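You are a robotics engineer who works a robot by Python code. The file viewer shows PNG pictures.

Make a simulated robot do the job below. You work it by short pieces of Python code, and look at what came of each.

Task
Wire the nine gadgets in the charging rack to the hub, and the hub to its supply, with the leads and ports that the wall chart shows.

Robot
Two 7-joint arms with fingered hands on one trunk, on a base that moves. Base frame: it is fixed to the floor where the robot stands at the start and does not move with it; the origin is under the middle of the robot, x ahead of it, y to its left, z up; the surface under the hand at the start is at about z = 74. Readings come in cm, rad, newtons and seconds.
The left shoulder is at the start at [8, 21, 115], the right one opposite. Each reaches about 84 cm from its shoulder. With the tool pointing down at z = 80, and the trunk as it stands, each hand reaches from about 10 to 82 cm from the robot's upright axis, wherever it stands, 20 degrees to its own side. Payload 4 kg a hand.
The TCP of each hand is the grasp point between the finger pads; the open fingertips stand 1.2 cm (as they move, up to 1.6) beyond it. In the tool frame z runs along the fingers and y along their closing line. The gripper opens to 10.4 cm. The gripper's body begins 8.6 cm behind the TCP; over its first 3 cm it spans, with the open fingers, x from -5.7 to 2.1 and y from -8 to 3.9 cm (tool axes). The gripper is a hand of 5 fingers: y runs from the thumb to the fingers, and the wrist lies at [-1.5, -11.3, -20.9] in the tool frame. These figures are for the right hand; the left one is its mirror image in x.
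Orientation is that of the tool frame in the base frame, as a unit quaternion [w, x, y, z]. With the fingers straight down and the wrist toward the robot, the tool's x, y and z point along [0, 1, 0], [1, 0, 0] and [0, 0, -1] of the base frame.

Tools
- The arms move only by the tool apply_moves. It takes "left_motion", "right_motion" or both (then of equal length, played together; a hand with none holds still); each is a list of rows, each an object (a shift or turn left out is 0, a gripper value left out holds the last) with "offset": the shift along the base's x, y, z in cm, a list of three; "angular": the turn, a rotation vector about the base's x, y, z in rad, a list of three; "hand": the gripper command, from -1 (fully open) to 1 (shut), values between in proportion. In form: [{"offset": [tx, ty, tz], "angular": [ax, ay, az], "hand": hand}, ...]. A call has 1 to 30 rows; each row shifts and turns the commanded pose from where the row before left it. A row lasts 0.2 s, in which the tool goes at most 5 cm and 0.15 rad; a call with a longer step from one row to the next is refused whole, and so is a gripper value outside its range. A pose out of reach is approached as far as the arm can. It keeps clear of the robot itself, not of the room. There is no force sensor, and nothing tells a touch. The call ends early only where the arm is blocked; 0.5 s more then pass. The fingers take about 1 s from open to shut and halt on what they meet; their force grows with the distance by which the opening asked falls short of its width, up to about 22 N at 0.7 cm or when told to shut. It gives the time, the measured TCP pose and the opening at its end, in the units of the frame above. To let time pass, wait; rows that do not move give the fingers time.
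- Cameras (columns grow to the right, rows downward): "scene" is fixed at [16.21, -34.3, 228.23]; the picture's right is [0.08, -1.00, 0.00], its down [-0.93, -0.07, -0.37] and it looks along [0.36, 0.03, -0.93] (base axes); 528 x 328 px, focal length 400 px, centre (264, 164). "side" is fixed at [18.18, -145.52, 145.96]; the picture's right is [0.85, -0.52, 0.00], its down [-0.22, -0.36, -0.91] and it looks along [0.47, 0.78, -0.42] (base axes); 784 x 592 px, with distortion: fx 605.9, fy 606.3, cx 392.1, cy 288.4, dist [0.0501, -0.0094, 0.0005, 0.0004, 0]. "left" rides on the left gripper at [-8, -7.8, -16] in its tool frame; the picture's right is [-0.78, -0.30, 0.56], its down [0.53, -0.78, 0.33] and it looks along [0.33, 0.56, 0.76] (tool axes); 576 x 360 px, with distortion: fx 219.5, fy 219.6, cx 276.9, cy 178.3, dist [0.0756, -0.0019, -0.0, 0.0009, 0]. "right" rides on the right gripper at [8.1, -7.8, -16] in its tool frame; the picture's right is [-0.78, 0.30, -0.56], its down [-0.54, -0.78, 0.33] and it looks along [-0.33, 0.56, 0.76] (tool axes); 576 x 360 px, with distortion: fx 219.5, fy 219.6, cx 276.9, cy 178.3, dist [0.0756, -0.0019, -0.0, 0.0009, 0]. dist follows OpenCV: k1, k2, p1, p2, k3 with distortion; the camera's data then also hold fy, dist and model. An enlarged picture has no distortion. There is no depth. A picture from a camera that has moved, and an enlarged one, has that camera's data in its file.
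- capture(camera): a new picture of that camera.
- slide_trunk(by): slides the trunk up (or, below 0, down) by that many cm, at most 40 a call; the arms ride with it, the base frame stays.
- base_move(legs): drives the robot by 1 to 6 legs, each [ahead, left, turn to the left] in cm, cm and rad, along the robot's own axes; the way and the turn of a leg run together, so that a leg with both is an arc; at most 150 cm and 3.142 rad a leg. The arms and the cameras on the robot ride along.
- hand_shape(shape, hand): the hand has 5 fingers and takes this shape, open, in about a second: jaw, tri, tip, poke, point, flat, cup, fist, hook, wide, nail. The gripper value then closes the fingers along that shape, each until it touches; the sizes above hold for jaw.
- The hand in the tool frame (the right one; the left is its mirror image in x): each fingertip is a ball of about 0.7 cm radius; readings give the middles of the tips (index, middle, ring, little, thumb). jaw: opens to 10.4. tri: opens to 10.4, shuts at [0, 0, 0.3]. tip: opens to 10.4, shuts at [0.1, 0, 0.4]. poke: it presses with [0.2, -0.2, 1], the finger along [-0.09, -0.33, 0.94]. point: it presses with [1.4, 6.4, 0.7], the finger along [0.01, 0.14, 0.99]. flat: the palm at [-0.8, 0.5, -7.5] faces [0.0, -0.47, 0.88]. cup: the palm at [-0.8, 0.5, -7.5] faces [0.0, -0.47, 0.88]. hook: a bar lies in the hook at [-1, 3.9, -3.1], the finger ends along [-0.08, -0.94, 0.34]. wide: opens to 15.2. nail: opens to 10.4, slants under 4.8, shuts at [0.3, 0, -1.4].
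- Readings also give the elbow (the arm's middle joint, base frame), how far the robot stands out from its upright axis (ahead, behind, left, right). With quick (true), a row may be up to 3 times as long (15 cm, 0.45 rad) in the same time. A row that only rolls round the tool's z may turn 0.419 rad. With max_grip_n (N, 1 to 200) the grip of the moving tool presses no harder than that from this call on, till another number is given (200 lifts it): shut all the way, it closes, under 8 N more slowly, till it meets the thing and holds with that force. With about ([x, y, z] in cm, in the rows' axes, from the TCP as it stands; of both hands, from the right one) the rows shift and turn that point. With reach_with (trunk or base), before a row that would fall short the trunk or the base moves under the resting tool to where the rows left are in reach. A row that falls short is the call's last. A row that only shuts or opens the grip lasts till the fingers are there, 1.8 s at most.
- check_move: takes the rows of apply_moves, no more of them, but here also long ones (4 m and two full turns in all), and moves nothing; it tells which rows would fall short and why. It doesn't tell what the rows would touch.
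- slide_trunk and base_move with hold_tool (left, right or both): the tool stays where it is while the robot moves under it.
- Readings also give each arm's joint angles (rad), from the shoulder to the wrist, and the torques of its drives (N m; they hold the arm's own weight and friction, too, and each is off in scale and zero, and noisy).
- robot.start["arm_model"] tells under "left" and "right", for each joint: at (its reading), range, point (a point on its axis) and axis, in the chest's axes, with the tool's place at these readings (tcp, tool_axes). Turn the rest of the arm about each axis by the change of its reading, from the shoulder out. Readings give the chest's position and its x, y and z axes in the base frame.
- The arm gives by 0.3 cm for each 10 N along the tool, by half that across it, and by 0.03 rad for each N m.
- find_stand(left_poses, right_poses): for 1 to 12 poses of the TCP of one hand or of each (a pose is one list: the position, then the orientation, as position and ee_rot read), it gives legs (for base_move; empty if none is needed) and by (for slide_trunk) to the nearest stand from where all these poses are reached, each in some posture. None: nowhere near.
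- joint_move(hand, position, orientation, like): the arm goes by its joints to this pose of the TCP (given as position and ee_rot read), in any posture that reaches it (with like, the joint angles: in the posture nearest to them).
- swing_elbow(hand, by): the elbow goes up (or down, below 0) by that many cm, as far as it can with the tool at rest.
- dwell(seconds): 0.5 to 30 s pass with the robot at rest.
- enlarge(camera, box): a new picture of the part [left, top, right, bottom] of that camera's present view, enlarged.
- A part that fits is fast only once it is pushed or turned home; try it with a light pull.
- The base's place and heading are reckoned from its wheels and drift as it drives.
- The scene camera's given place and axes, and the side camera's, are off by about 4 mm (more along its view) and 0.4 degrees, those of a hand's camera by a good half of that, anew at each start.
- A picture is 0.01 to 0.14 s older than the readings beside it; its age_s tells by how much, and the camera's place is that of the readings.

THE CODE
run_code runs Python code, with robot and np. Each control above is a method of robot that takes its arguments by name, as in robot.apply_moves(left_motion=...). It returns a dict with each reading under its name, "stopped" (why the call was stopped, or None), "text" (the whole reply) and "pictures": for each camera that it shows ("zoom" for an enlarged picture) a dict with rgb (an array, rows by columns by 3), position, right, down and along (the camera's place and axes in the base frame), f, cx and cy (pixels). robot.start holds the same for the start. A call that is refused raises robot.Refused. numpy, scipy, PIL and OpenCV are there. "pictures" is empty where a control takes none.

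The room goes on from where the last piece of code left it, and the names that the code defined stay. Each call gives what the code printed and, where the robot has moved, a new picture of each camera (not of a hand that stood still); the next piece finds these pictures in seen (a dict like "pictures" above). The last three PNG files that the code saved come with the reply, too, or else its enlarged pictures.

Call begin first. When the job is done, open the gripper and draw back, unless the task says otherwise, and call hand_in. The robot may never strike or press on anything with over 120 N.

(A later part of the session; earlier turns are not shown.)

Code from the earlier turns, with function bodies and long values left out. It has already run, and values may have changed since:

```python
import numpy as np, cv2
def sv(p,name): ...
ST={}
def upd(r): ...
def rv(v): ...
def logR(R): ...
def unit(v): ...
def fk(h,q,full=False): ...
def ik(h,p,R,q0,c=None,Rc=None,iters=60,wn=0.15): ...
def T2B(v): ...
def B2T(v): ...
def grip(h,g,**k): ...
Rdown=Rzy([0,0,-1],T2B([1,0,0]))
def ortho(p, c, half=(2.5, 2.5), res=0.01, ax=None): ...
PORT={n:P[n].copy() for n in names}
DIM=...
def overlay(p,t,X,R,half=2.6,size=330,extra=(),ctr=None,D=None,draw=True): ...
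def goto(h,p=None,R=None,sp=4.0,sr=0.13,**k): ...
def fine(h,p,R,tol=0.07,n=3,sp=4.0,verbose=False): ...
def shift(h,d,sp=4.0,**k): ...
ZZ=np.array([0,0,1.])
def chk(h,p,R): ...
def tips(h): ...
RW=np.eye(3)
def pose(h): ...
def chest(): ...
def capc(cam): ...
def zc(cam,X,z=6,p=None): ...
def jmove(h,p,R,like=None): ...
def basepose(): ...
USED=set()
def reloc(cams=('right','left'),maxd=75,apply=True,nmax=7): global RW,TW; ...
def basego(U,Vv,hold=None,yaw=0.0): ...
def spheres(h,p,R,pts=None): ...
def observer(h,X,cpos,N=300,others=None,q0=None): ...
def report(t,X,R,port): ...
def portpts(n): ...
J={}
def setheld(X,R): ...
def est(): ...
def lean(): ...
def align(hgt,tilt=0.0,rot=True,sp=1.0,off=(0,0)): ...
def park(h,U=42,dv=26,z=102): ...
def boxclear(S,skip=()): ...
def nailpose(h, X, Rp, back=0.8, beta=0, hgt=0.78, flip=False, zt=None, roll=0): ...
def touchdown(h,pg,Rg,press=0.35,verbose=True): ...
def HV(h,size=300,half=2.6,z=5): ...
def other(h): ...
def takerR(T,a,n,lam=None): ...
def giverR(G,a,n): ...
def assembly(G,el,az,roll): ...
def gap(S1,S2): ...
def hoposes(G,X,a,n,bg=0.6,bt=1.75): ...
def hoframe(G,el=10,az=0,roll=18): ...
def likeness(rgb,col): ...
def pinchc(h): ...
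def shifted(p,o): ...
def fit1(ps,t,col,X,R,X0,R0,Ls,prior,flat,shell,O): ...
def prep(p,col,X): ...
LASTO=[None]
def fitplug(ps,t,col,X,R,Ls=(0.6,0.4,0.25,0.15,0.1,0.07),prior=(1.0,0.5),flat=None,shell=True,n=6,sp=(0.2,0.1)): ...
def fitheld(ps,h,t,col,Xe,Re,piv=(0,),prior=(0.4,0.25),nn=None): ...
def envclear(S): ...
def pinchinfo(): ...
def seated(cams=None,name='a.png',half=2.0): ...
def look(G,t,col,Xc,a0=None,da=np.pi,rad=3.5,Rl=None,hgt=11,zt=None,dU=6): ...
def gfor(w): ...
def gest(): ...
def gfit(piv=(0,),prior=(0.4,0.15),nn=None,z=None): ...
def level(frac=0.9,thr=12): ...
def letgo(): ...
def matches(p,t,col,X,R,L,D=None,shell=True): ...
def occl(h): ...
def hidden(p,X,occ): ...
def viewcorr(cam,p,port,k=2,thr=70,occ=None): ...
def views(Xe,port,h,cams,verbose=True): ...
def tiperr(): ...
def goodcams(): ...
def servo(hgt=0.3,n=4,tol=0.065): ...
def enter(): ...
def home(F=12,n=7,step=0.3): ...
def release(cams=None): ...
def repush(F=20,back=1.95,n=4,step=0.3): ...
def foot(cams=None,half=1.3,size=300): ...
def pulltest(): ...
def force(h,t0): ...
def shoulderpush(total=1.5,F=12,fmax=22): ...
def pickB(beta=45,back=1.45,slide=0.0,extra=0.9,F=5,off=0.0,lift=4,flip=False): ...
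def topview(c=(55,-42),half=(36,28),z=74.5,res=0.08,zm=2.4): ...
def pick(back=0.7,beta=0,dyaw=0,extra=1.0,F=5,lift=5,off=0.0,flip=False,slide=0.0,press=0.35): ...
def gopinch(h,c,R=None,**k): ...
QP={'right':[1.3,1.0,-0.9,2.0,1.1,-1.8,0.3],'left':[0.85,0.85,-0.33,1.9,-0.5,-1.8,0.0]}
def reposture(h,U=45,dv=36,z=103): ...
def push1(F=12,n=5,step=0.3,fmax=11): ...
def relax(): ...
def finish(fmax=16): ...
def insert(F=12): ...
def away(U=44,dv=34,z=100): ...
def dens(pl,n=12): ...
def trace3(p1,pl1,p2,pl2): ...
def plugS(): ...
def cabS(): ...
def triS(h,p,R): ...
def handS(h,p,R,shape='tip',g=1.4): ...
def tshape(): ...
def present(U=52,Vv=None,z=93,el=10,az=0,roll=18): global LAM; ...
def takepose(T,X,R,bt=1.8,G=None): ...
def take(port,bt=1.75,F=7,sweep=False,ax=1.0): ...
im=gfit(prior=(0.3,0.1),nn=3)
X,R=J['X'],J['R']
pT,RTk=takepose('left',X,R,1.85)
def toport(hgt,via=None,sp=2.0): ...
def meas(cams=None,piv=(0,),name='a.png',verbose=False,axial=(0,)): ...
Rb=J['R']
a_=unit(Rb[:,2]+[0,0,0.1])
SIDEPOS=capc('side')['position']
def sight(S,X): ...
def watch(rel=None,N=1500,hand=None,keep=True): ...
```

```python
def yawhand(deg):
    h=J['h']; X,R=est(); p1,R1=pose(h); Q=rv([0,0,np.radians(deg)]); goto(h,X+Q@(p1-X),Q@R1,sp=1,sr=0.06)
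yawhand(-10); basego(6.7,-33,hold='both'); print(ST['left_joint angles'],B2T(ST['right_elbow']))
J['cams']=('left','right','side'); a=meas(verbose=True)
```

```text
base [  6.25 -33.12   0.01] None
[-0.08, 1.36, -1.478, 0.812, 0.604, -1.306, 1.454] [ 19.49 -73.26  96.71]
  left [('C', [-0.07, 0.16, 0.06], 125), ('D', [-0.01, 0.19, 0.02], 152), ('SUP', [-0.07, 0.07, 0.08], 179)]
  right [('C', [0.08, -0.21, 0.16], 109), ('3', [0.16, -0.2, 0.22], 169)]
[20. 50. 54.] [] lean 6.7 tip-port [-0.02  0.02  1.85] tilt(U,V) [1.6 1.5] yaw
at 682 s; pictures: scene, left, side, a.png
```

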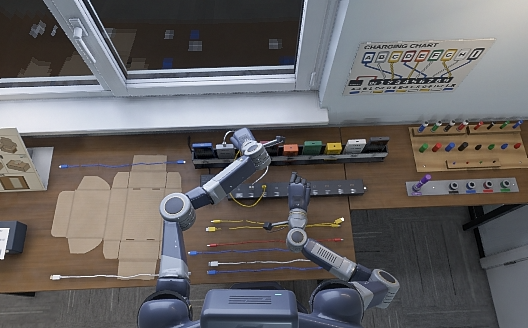

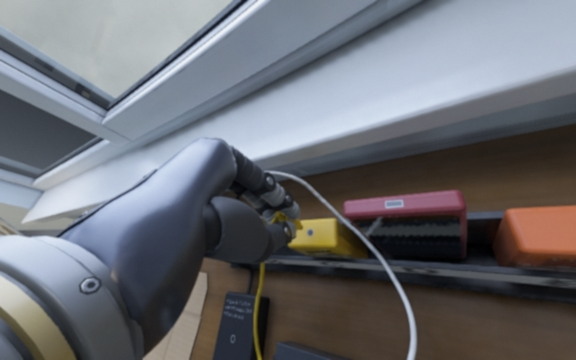

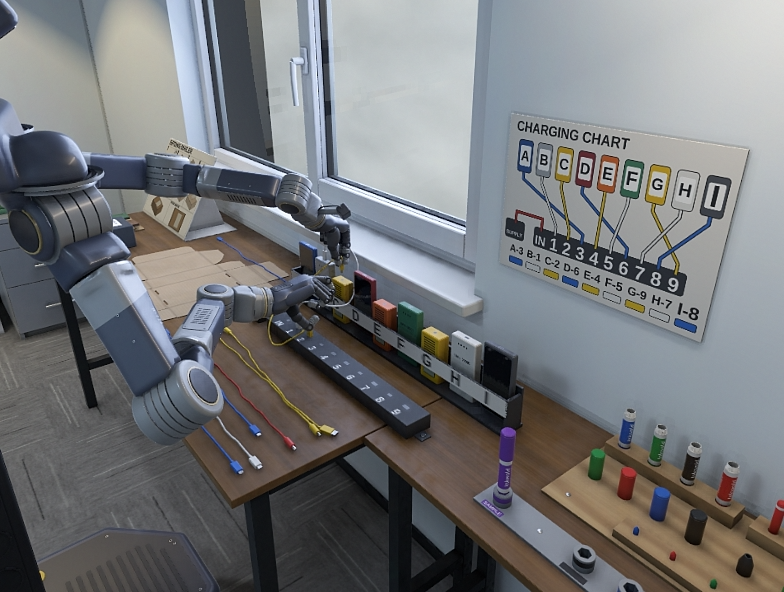

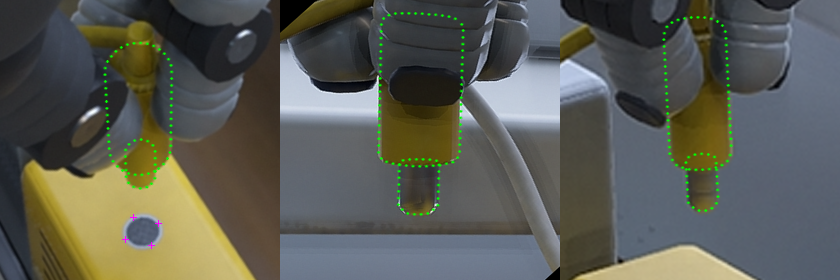

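```python
def finish(fmax=16):
    h=J['h']; relax(); grip(h,0.58 if J['t']!='B' else 0.55); shift(h,[0,0,0.8]); seated(name=None)
    d=shoulderpush(2.1,fmax=fmax); shift(h,[0,0,min(d*0.6,0.9)]); grip(h,0.55)
    m=1 if h=='right' else -1; side=-pose(h)[1][:,0]*m; side[2]=0
    shift(h,unit(side)*2.2+[0,0,0.8] if 'out' not in J else T2B(J['out']),sp=1); return seated(name=None)
J['out']=[0,0,2.0]
insert(F=10)
```

```text
[18. 67. 49.] [] lean 5.4 tip-port [-0.04  0.02  0.37] tilt(U,V) [-0.6 -0.5] yaw 
[ 5. 55. 36.] [] lean 5.5 tip-port [-0.01 -0.01 -0.19] tilt(U,V) [-2.1 -1.5] yaw 
[ 5. 47. 32.] [] lean 5.6 tip-port [ 0.    0.01 -0.39] tilt(U,V) [-3.3 -1.4] yaw 
   gap 0.53 f [-2.1 -0.7 -4.1] pinch [-0.15  0.28 -1.96]
[ 7. 39. 28.] [] lean 5.6 tip-port [ 0.01  0.01 -0.51] tilt(U,V) [-0.7 -1.5] yaw 
   gap 0.41 f [-0.6 -0.9 -8.3] pinch [-0.12  0.46 -1.96]
[ 9. 34. 27.] [] lean 5.6 tip-port [ 0.06  0.03 -0.59] tilt(U,V) [ 1.7 -1.1] yaw 
   gap 0.33 f [ -0.3  -2.5 -11.2] pinch [-0.13  0.3  -2.04]
seated: gap 0.12 [17. 41. 50.] tip-port [ 0.01  0.02 -0.8 ] tilt(U,V) [-2.4 -1.4] yaw 
   push 0.3 [ 2.3 -0.  -1.3] [-0.22 -0.07  3.24] 0.04
   push 0.6 [ 2.5 -0.1 -4. ] [-0.07 -0.04  3.15] 0.04
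   push 0.9 [ 2.8 -0.2 -7.8] [-0.08 -0.13  2.96] 0.04
   push 1.2 [  5.1  -1.6 -13.3] [-0.09 -0.12  2.92] 0.04
   push 1.5 [  3.1  -0.9 -14.9] [-0.11 -0.02  2.97] 0.04
   push 1.8 [  6.3  -1.6 -19.9] [-0.1  -0.02  2.93] 0.04
seated: gap 0.1 [17. 57. 50.] tip-port [ 0.    0.01 -0.81] tilt(U,V) [-4.2 -1. ] yaw 
insert True
at 702 s; pictures: scene, left, side, a.png
```

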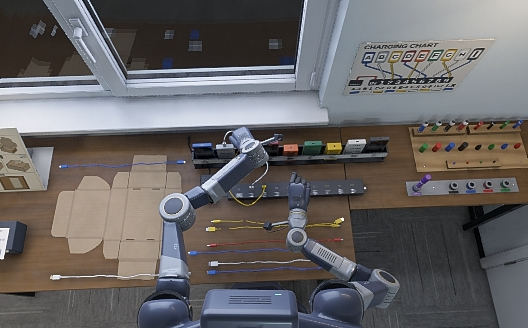

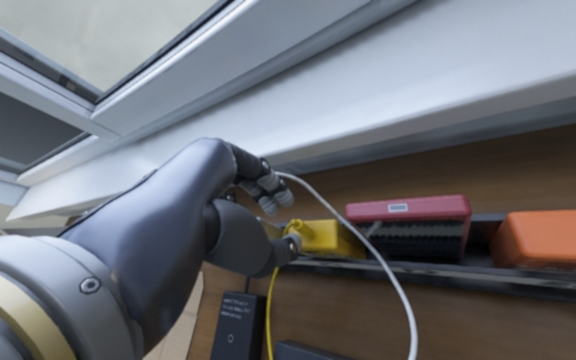

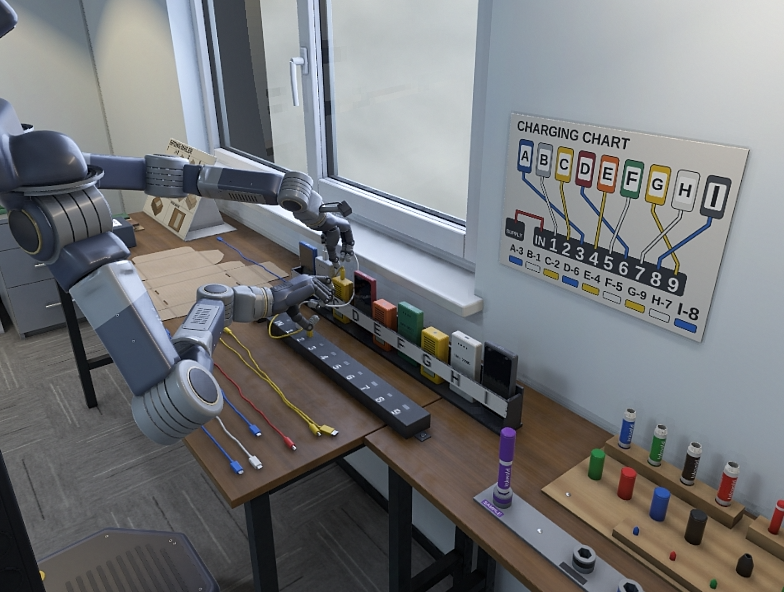

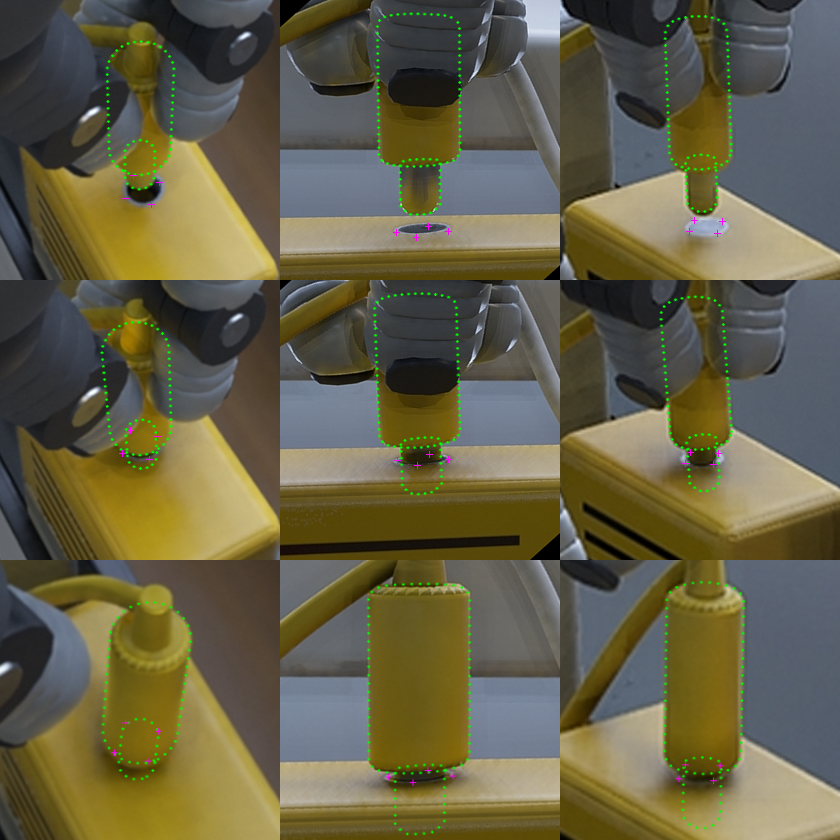

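```python
def shoulderpush(total=1.5,F=12,fmax=22,look=False):
    h=J['h']; X,R=J['X'],J['R']; p1,R1=pose(h); c=PORT[J['port']]+[0,0,X[2]-PORT[J['port']][2]+DIM[J['t']]['l']+0.65]
    o=viewcorr(h,capc(h),J['port'],occ=None); e=np.mean([x[1] for x in o],0) if o else np.zeros(3); e[2]=0
    c[:2]=0.75*c[:2]+0.25*(X-3*R[:,2])[:2]; c=c-e
    fine(h,p1+(c-pinchc(h))-R1@([0.05*(1 if h=='right' else -1),-0.05,0] if J['t']!='B' else [0,0.1,0]),R1,n=2,sp=1); t0=np.array(ST[h+'_joint torques']); grip(h,1.0,max_grip_n=7); grip(h,1.0,max_grip_n=F); d=0; f=force(h,t0); log=[]
    while d<total:
        cor=np.clip(-f[:2]*0.035,-0.12,0.12)*(np.abs(f[:2])>1.2)
        shift(h,T2B([cor[0],cor[1],-0.3]),sp=0.17); d+=0.3; f=force(h,t0); log.append(f.tolist())
        if look: seated(name=None)
        if -f[2]>fmax or pinchc(h)[2]-PORT[J['port']][2]<1.4: break
    print('   push',log,'pinch z',round(pinchc(h)[2]-PORT[J['port']][2],2))
    return d
h='left'; d=shoulderpush(2.7,fmax=27,look=True); f1=foot()
shift(h,[0,0,d*0.6]); grip(h,0.55); shift(h,[0,0,1.5],sp=1); b=seated(name=None); f2=foot()
sv(np.vstack([np.hstack([f1,f2]),np.pad(b,((0,0),(0,300),(0,0)))]),'a.png')
```

```text
seated: gap 0.08 [ 3. 48. 42.] tip-port [ 0.03  0.02 -0.83] tilt(U,V) [-3.6 -1. ] yaw 
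seated: gap 0.07 [ 2. 46. 41.] tip-port [ 0.03  0.01 -0.85] tilt(U,V) [-3.8 -2.8] yaw 
seated: gap 0.05 [ 3. 45. 41.] tip-port [-0.01 -0.01 -0.86] tilt(U,V) [-6.5 -4.4] yaw 
seated: gap 0.04 [ 2. 45. 39.] tip-port [ 0.   -0.01 -0.87] tilt(U,V) [-6.8 -5.3] yaw 
seated: gap -0.12 [ 3. 42. 42.] tip-port [-0.02 -0.03 -1.03] tilt(U,V) [-6.9 -5.6] yaw 
seated: gap -0.12 [ 2. 41. 43.] tip-port [-0.   -0.02 -1.03] tilt(U,V) [-5.7 -5.9] yaw 
seated: gap -0.11 [ 1. 40. 43.] tip-port [-0.01 -0.03 -1.02] tilt(U,V) [-6.  -6.3] yaw 
seated: gap -0.25 [ 2. 41. 38.] tip-port [ 0.07  0.04 -1.16] tilt(U,V) [-4.5 -6.7] yaw 
   push [[0.1, -3.6, -6.2], [0.7, -4.1, -9.0], [0.9, -2.8, -11.5], [0.7, -3.7, -15.4], [0.0, -2.2, -18.7], [2.7, -1.2, -22.6], [1.8, -0.7, -26.6], [2.8, -1.3, -30.0]] pinch z 2.85
seated: gap -0.11 [16. 47. 51.] tip-port [-0.03 -0.03 -1.03] tilt(U,V) [-3.3 -4.2] yaw
at 714 s; pictures: scene, left, side, a.png
```

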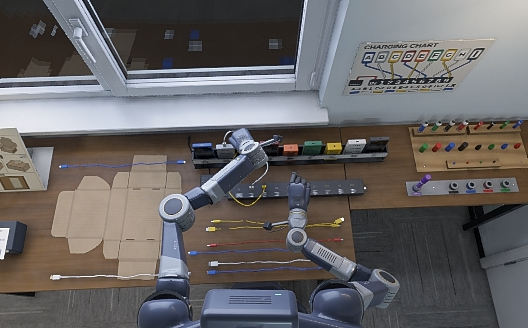

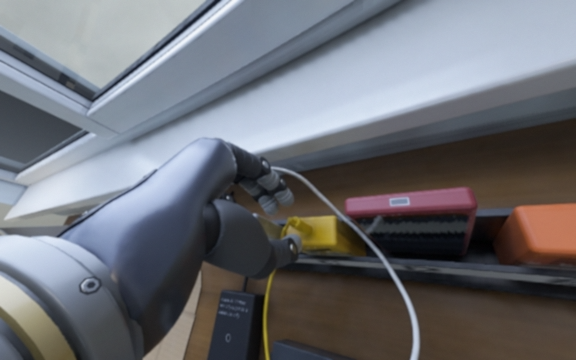

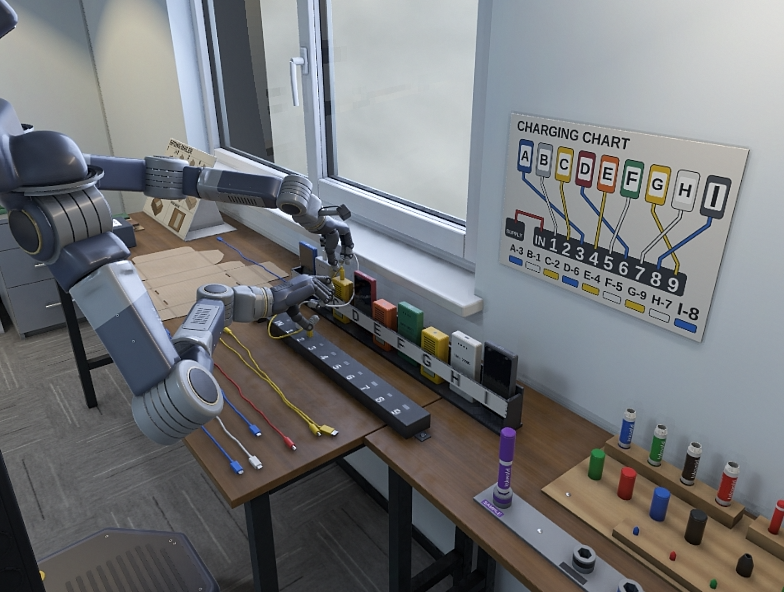

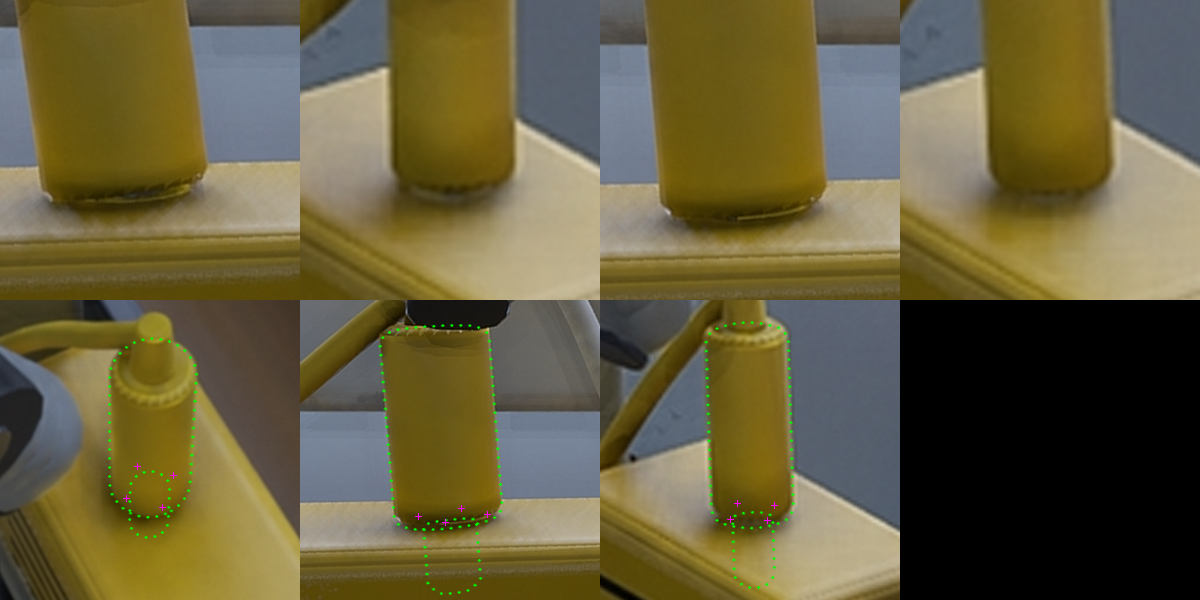

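```python
HOME={'A':-0.02,'B':-0.06,'C':0.03}
def shoulderpush(total=2.7,F=12,fmax=26):
    h=J['h']; X,R=J['X'],J['R']; p1,R1=pose(h); c=PORT[J['port']]+[0,0,X[2]-PORT[J['port']][2]+DIM[J['t']]['l']+0.65]
    o=viewcorr(h,capc(h),J['port'],occ=None); e=np.mean([x[1] for x in o],0) if o else np.zeros(3); e[2]=0
    c[:2]=0.75*c[:2]+0.25*(X-3*R[:,2])[:2]; c=c-e; thr=HOME[J['t']]+(0.07 if J['col']=='white' and J['t']=='C' else 0)
    fine(h,p1+(c-pinchc(h))-R1@([0.05*(1 if h=='right' else -1),-0.05,0] if J['t']!='B' else [0,0.1,0]),R1,n=2,sp=1); t0=np.array(ST[h+'_joint torques']); grip(h,1.0,max_grip_n=7); grip(h,1.0,max_grip_n=F); d=0; log=[]; cor=np.zeros(2)
    cams=tuple(c for c in J['cams'] if c!=h); cams=cams if len(cams)>1 else J['cams']
    while d<total:
        stp=0.6 if d==0 else 0.3
        shift(h,T2B([cor[0],cor[1],-stp]),sp=0.17); d+=stp; f=force(h,t0); seated(cams,name=None,quiet=True)
        g=J['X'][2]-PORT[J['port']][2]; tl=np.degrees(B2T(J['R'][:,2])[:2]); cor=np.clip(np.radians(tl)*3*0.6,-0.15,0.15)*(np.abs(tl)>1.5); log.append((round(-f[2]),round(float(g),2),tl.round().tolist()))
        if -f[2]>fmax or pinchc(h)[2]-PORT[J['port']][2]<1.4 or (g<thr and -f[2]>15): break
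    print('   push',log,'pinch z',round(pinchc(h)[2]-PORT[J['port']][2],2))
    return d
def seated(cams=None,name='a.png',half=2.0,quiet=False):
    port,t=J['port'],J['t']; x=T2B([0,1,0]); Re=np.c_[x,np.cross(-ZZ,x),-ZZ]; Xe=PORT[port]+[0,0,0.1]
    ps=views(Xe,port,J['h'],cams or J['cams'],False)
    X,R,s=fitplug(ps,t,J['col'],Xe,Re,Ls=(0.3,0.2,0.15,0.1,0.07),prior=(0.2,0.1),shell=False,n=4,sp=(0.08,0.03)); J['X'],J['R']=X,R
    if not quiet: print('seated: gap',round(float(X[2]-PORT[port][2]),2),s,end=' '); report(t,X,R,port)
    im=np.hstack([overlay(shifted(p,o),t,X,R,half=half,size=280,extra=portpts(port),ctr=X+[0,0,1.0]) for p,o in zip(ps,LASTO[0])])
    if name: sv(im,name)
    return im
def finish(fmax=26):
    h=J['h']; relax(); grip(h,0.58 if J['t']!='B' else 0.55); shift(h,[0,0,0.8]); seated(name=None)
    d=shoulderpush(fmax=fmax); shift(h,[0,0,min(d*0.6,1.2)]); grip(h,0.55)
    m=1 if h=='right' else -1; side=-pose(h)[1][:,0]*m; side[2]=0
    shift(h,unit(side)*2.2+[0,0,0.8] if 'out' not in J else T2B(J['out']),sp=1); return seated(name=None)
USED.add('C'); shift('left',T2B([-2,0,5]),sp=1.5); shift('left',T2B([-14,6,3]),sp=3)
shift('right',T2B([-6,-8,8])); park('right',U=42,dv=36); park('left',U=42,dv=36); reloc()
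sv(ortho(capc('scene'),T2B([57,-15,74.5]),(70,34),0.125),'a.png')
```

```text
goto err right [-7.54 -9.13  4.08] [0.09 0.59 0.04] ['right hand out of reach, approached as far as the arm can: row 2 (row 2: joint 5 at its end (1 is at the shoulder); short by 1.7 cm and 0.087 rad)']
reloc [0.11 0.07] 0.34 [('r4', 0.04), ('r5', 0.02), ('r7', 0.01), ('r8', 0.03), ('rD', 0.04), ('rE', 0.01), ('rG', 0.09), ('lSUP', 0.08), ('lIN', 0.08), ('lA', 0.17)]
at 722 s; pictures: scene, right, left, side, a.png
```

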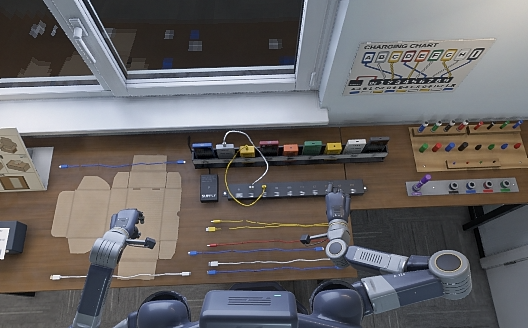

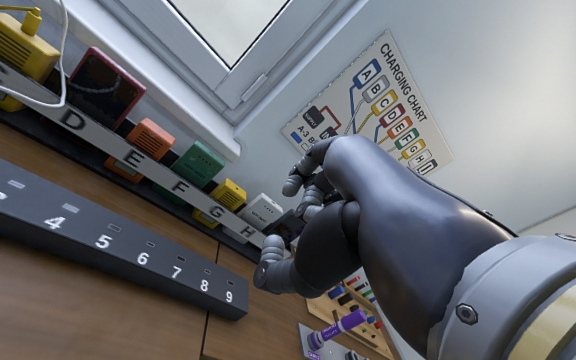

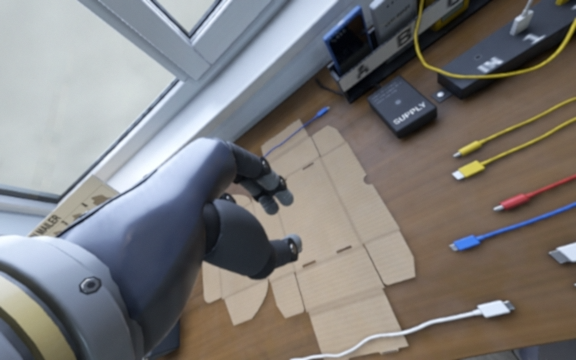

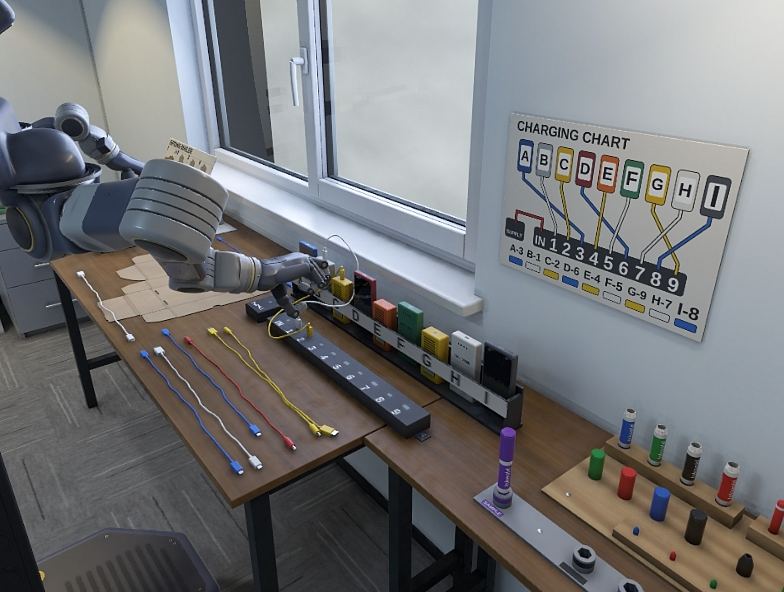

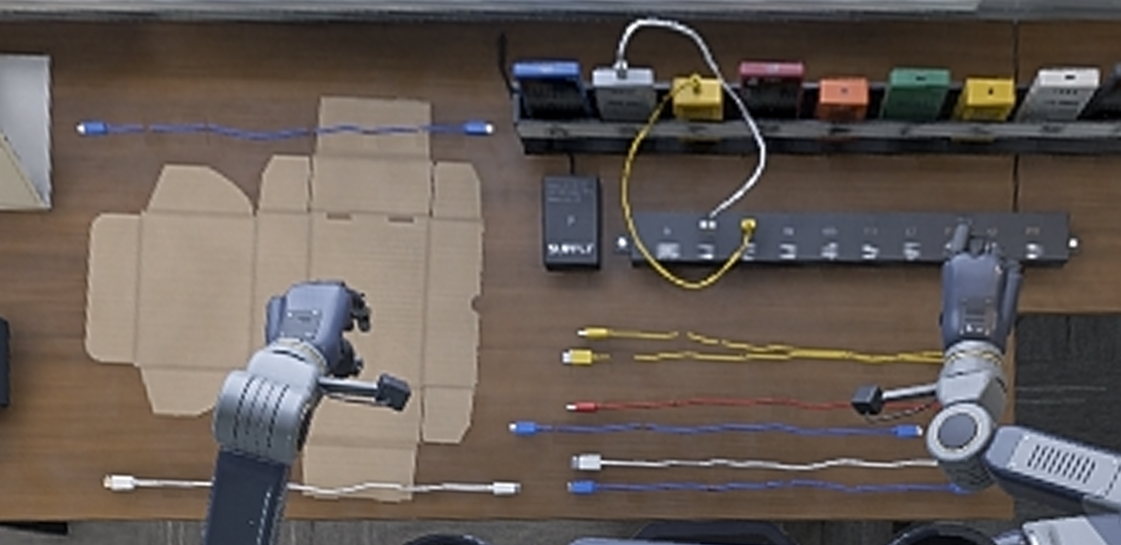

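```python
def reposture(h,U=45,dv=36,z=103):
    u,v,a=basepose(); p=T2B([U,v+(dv if h=='left' else -dv),z]); p0,R0=pose(h)
    if p0[2]<z-2: goto(h,[p0[0],p0[1],z-1],R0)
    jmove(h,p,Rdown,like=QP[h]); print(ST[h+'_joint angles'],B2T(ST[h+'_elbow']))
reposture('right',dv=32)
a=look('left','C','blue',T2B([37.5,-10.5,74]),a0=T2B([0,1,0]),da=0.6,rad=2); sv(a,'a.png'); print(ST['left_joint angles'])
```

```text
goto err right [-0.    0.01  3.95] [ 0. -0.  0.] ['right hand out of reach, approached as far as the arm can: row 1 (row 1: joint 5 at its end (1 is at the shoulder); short by 2.1 cm and 0.0 rad)']
[1.429, 1.014, -0.93, 2.206, 1.073, -1.785, 0.361] [ 15.99 -78.94 102.1 ]
lying [37.45 -9.44 74.43] [ 0.  1. -0.] [99.]
coarse 1.19
[1.794, 0.979, -1.916, 2.145, 0.611, -1.052, 0.485]
at 729 s; pictures: scene, right, left, side, a.png
```

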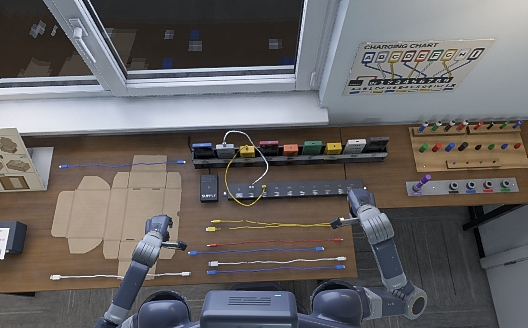

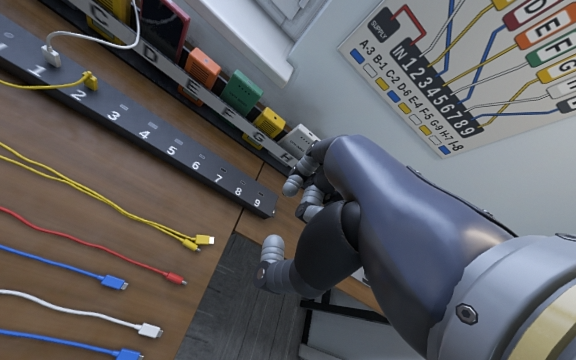

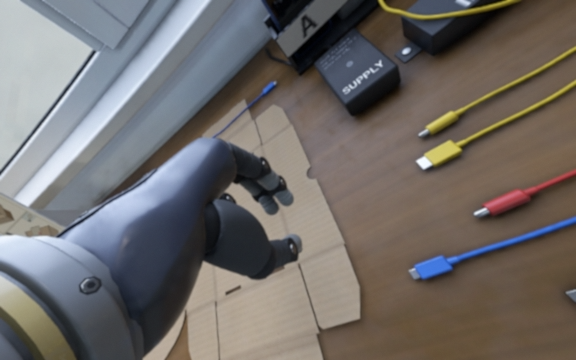

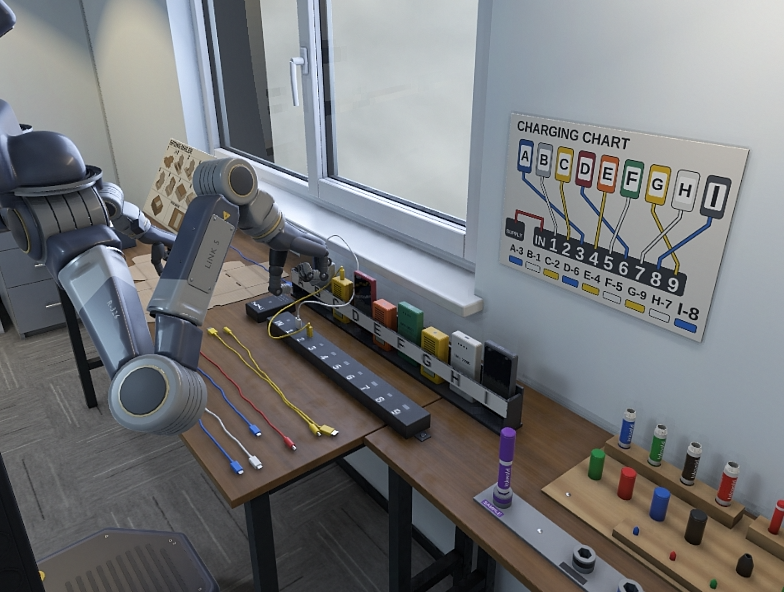

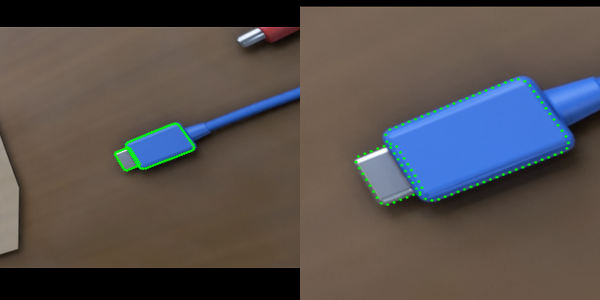

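```python
a=pick(back=0.7,lift=6); sv(a,'a.png')
if a is not None and ST['left_opening']>0.4: b=present(U=49,Vv=-31,az=15,el=5); sv(np.hstack([a,b]),'a.png')
```

```text
clear {'sup': 14.32, 'hub': 20.0, 'rack': 28.79, 'A': 31.65}
corr [-0.04  0.05  0.  ] [63.]
down [-0.08  0.03 -0.19] [0.56, 0.65] [-0.61, 5.52, 1.86, 4.62, -0.25, 0.27, -0.03]
opening 0.83 [-0.3, 1.03, -1.41] [-0.27, -1.29, -1.49]
open 0.83 [30.12  4.31 99.7 ] [  9.38 -34.88  96.2 ]
gfit [64. 40.] [ 48.96 -30.81  93.07] axis [0.21 0.98 0.01] pinch at [ 0.12  0.17 -0.61] off [ 0.09 -0.26]
at 754 s; pictures: scene, right, left, side, a.png
```

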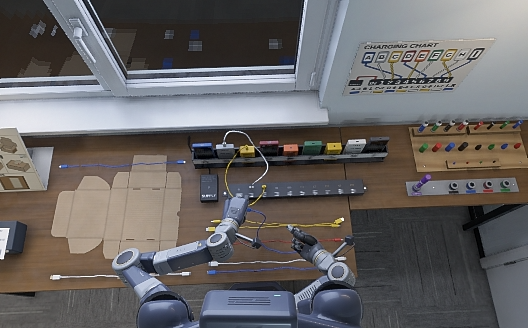

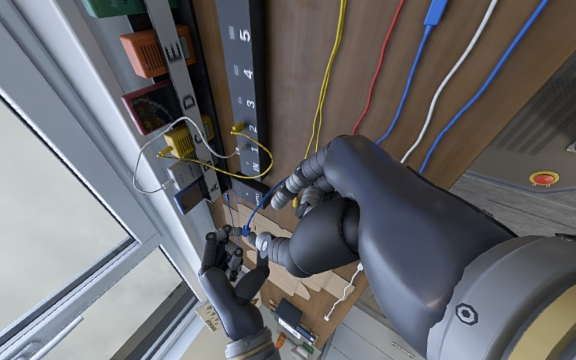

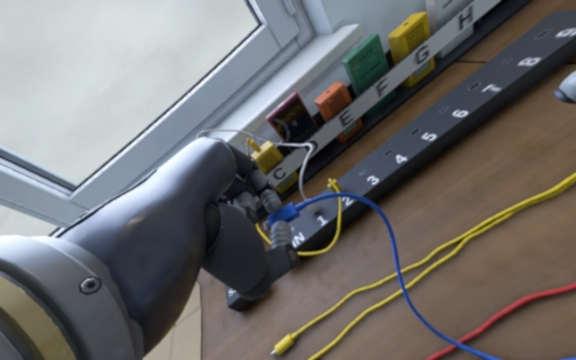

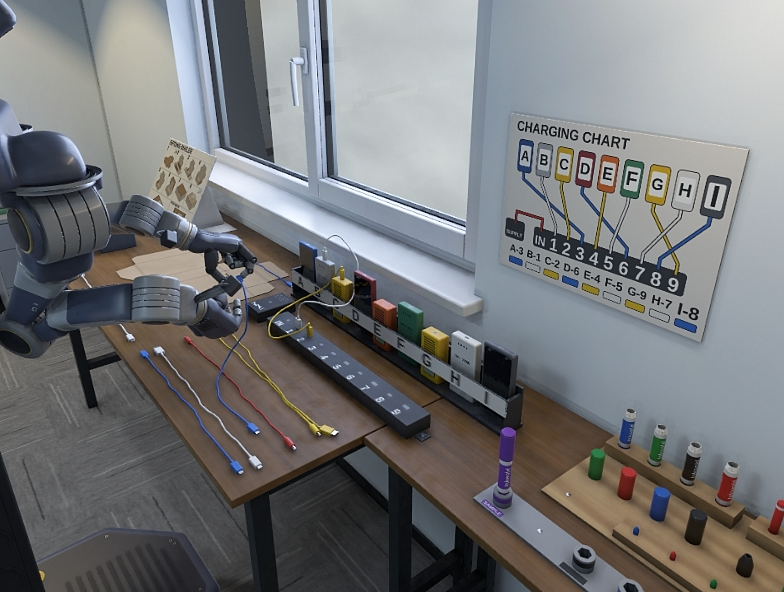

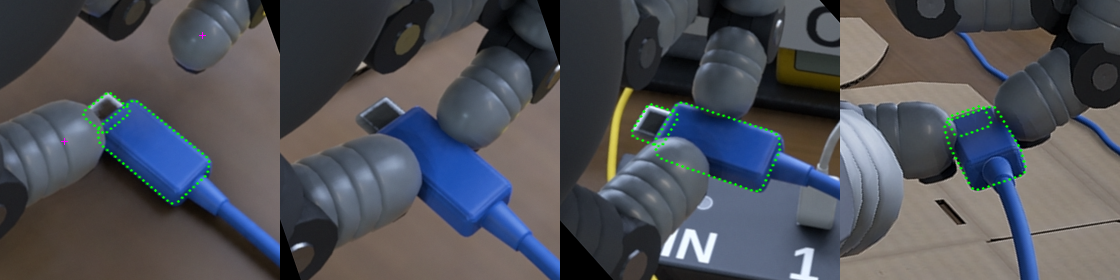

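```python
a=take('3',bt=1.75); sv(a,'a.png')
```

```text
gap 0.36 0.87 every row is in reach
gfit [64. 26.] [ 48.75 -30.73  92.95] axis [0.21 0.98 0.01] pinch at [-0.12  0.23 -0.62] off [ 0.21 -0.06]
T 0.01 [[0.1, 0.81, 0.55], [-0.85, -0.31, -5.58]] [0.02, -0.91, 0.31]
at 761 s; pictures: scene, right, side, a.png
```

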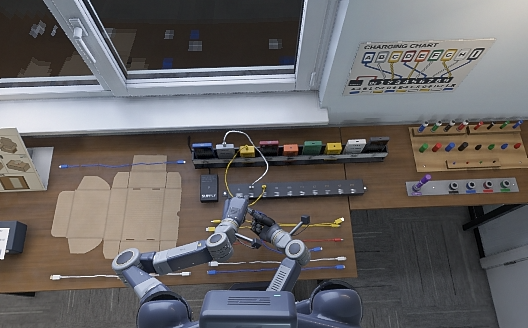

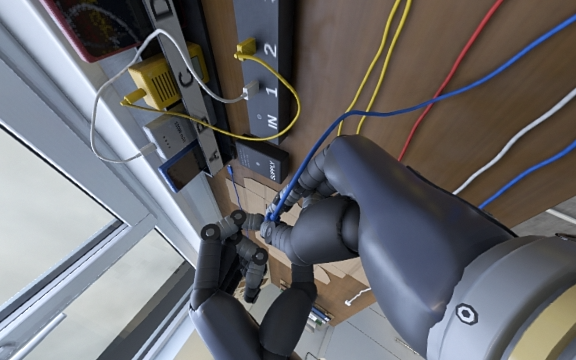

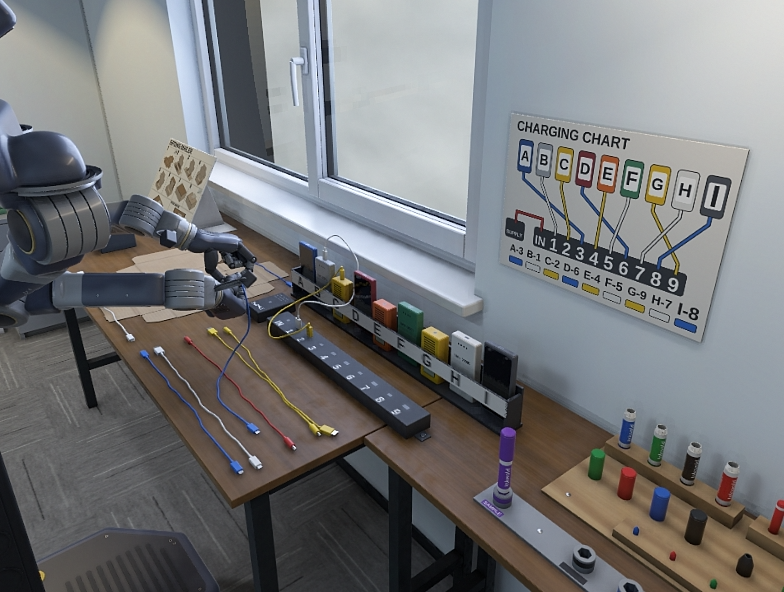

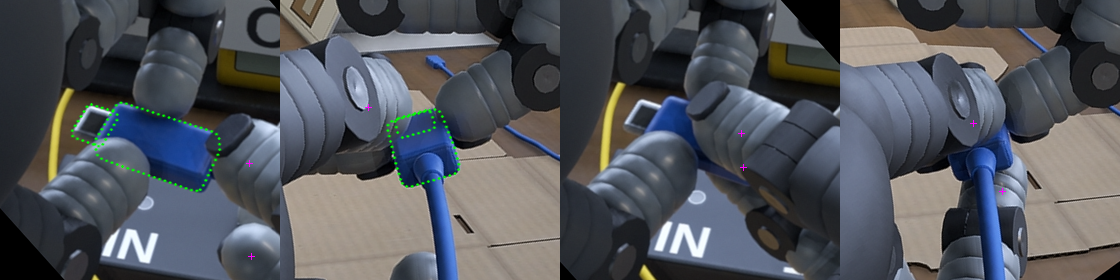

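```python
def envclear(S):
    m=99
    for c,r in S:
        U,Vv,Z=B2T(c)
        for U0,Z0,V0 in((26,77,200),(54,88,-12),(66,96,-7),(82,200,200),(55,110,45)):
            dv=max(Vv-V0,0) if V0!=45 else max(V0-Vv,0)
            m=min(m,np.linalg.norm([max(U0-U,0),max(Z-Z0,0),dv])-r)
        m=min(m,np.linalg.norm([max(abs(U-60)-5,0),max(abs(Vv+97)-5,0),max(Z-90,0)])-r)
    return m
def gohub(rel=None):
    m=1 if J['h']=='right' else -1
    letgo()
    if toport(4,via=[-9,0,3]) and toport(1.8,via=[-5,0,0]):
        watch(rel=rel or [-25,20*m,14]); toport(1.6,sp=1); a=meas(piv=(-12,0,12),verbose=True); pinchinfo()
gohub()
```

```text
T open 0.01
right hand would fall short: row 1 (row 1: joint 1 at its end (1 is at the shoulder); short by 4.1 cm and 0.646 rad; another posture of the arm reaches the last pose; with reach_with the robot looks for a place from which the rows are in reach)
at 765 s; pictures: scene, left, side
```

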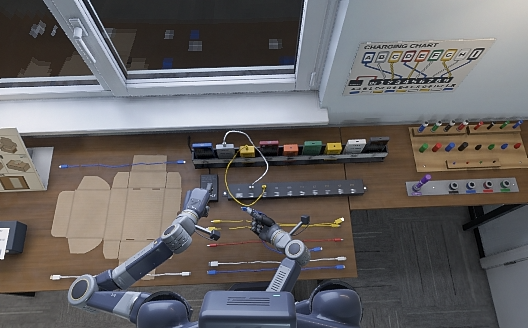

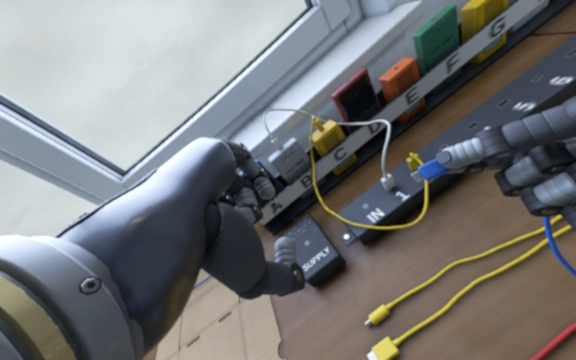

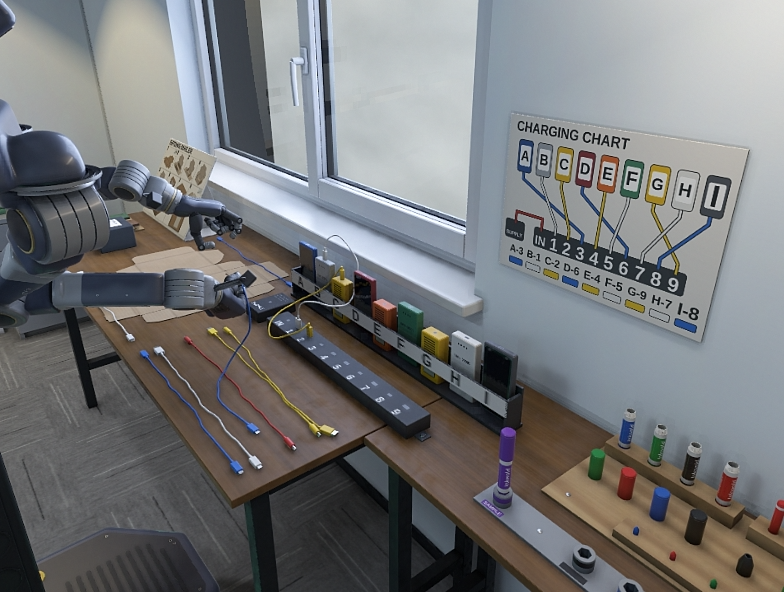

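```python
print(ST['right_joint angles'])
def chkpath(h,pts):
    p0,R0=pose(h); rws=[]
    for p,R in pts: rws.append({'offset':(RW.T@(np.array(p)-p0)).tolist(),'angular':(RW.T@logR(R@R0.T)).tolist()}); p0,R0=np.array(p),R
    return robot.check_move(**{h+'_motion':rws})['text'].split('\n'+h+' fingertips')[0]
Ri=takerR('right',-ZZ,T2B([-1,0,0])); pe=PORT['3']+T2B([-9,0,10]); p0,R0=pose('right')
a0,n0=hoframe('left',10,-15,18); Rs=takerR('right',a0,n0)
for name,pts in [('out',[(T2B([55,-38,94]),R0),(pe,Ri)]),('std',[(T2B([54,-36,93]),Rs),(pe,Ri)]),('std2',[(T2B([55,-42,94]),Rs),(pe,Ri)]),('half',[(T2B([56,-40,95]),rv(logR(Ri@R0.T)*0.5)@R0),(pe,Ri)])]:
    print(name,chkpath('right',pts)[:150])
```

```text
[1.328, -0.897, -0.953, 2.133, 0.372, -1.319, 1.374]
out right hand would fall short: row 2 (row 2: joint 1 at its end (1 is at the shoulder); short by 7.0 cm and 1.623 rad; another posture of the arm reache
std right hand would fall short: row 1, 2 (row 1: joint 1 at its end (1 is at the shoulder); short by 2.2 cm and 0.157 rad; another posture of the arm rea
std2 right hand would fall short: row 1, 2 (row 1: joint 1 at its end (1 is at the shoulder); short by 5.2 cm and 0.227 rad; another posture of the arm rea
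half right hand would fall short: row 1, 2 (row 1: joint 1 at its end (1 is at the shoulder); short by 4.4 cm and 0.401 rad; another posture of the arm rea
at 765 s; pictures: scene, side
```

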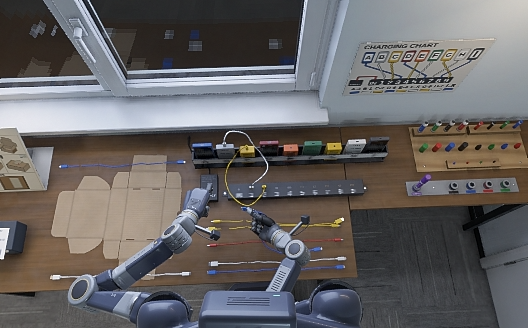

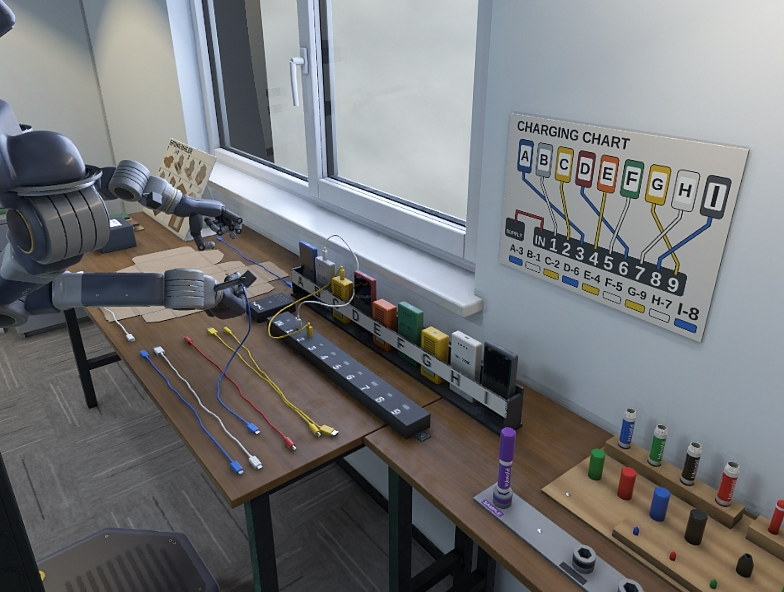

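```python
def jsim(h,q1,n=15):
    q0=np.array(ST[h+'_joint angles']); c,Rc=chest(); out=[]
    for f in np.linspace(0,1,n):
        P_,RR,pts,_=fk(h,q0*(1-f)+np.array(q1)*f,True); out.append(np.r_[B2T(c+Rc@P_),B2T(c+Rc@pts[3])])
    return np.array(out)
for tgt,Rt_ in(((T2B([52,-38,95])),Rs),(T2B([52,-42,92]),Ri)):
    q,e,m,pts=ik('right',tgt,Rt_,[1.3,0.4,-1.2,2.0,0.9,-1.5,1.5],wn=0.03); print(q,e,m); print(jsim('right',q,7).round(0))
```

```text
[ 1.04  0.39 -1.09  1.87  1.11 -1.4   1.87] 3.4119932837779316e-14 0.6074549180938322
[[ 48. -33.  93.   6. -31. 101.]
 [ 49. -34.  93.   7. -36.  96.]
 [ 50. -34.  93.   8. -41.  93.]
 [ 50. -35.  93.   9. -47.  90.]
 [ 51. -36.  93.  12. -53.  89.]
 [ 51. -37.  94.  15. -59.  89.]
 [ 52. -38.  95.  18. -64.  91.]]
[ 1.05  0.72 -1.42  2.04  0.62 -1.28  0.9 ] 4.0041753117600694e-14 0.5217290645264079
[[ 48. -33.  93.   6. -31. 101.]
 [ 49. -34.  93.   7. -37.  95.]
 [ 50. -36.  93.   9. -44.  91.]
 [ 50. -37.  93.  11. -52.  89.]
 [ 51. -38.  93.  15. -59.  89.]
 [ 51. -40.  92.  19. -66.  92.]
 [ 52. -42.  92.  23. -72.  96.]]
at 765 s; pictures: none, as the robot has not moved
```

```python
jmove('right',T2B([52,-42,92]),Ri,like=q); print(ST['right_joint angles'],ST['right_fingertips'][0],ST['right_fingertips'][4])
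def gohub(rel=None,let=True):
    m=1 if J['h']=='right' else -1
    if let: letgo()
    if toport(4,via=[-9,0,3]) and toport(1.8,via=[-5,0,0]):
        watch(rel=rel or [-25,20*m,14]); toport(1.6,sp=1); a=meas(piv=(-12,0,12),verbose=True); pinchinfo()
gohub(let=False)
```

```text
Traceback (most recent call last):
  File "code102", line 2, in <module>
    jmove('right',T2B([52,-42,92]),Ri,like=q); print(ST['right_joint angles'],ST['right_fingertips'][0],ST['right_fingertips'][4])
    ~~~~~^^^^^^^^^^^^^^^^^^^^^^^^^^^^^^^^^^^^
  File "code23", line 23, in jmove
    return upd(robot.joint_move(hand=h,position=(RW.T@(np.array(p)-TW)).tolist(),orientation=R2q(RW.T@R),**k))
               ~~~~~~~~~~~~~~~~^^^^^^^^^^^^^^^^^^^^^^^^^^^^^^^^^^^^^^^^^^^^^^^^^^^^^^^^^^^^^^^^^^^^^^^^^^^^^^
Refused: it found no way there; nothing moved
at 765 s; pictures: scene, side
```

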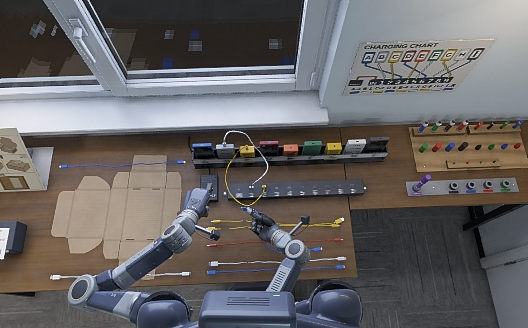

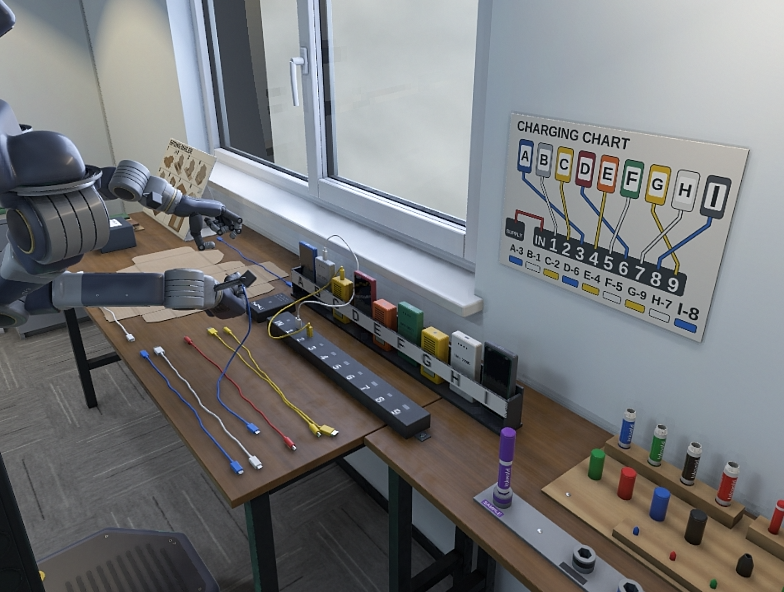

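```python
r=upd(robot.swing_elbow(hand='right',by=-14)); print(ST['right_joint angles'],B2T(ST['right_elbow']),ST['right_fingertips'][0],ST['right_fingertips'][4])
print(chkpath('right',[(pe,Ri)])[:200]); print(chkpath('right',[(T2B([54,-36,93]),Rs),(pe,Ri)])[:200])
```

```text
[1.293, -0.855, -0.96, 2.135, 0.386, -1.304, 1.422] [  5.82 -32.21  99.85] [0.3, 0.84, 0.49] [-0.09, -0.91, 0.29]
right hand would fall short: row 1 (row 1: joint 1 at its end (1 is at the shoulder); short by 4.2 cm and 0.681 rad; another posture of the arm reaches the last pose; with reach_with the robot looks f
right hand would fall short: row 1, 2 (row 1: joint 1 at its end (1 is at the shoulder); short by 2.2 cm and 0.157 rad; another posture of the arm reaches the last pose; with reach_with the robot look
at 765 s; pictures: scene, side
```

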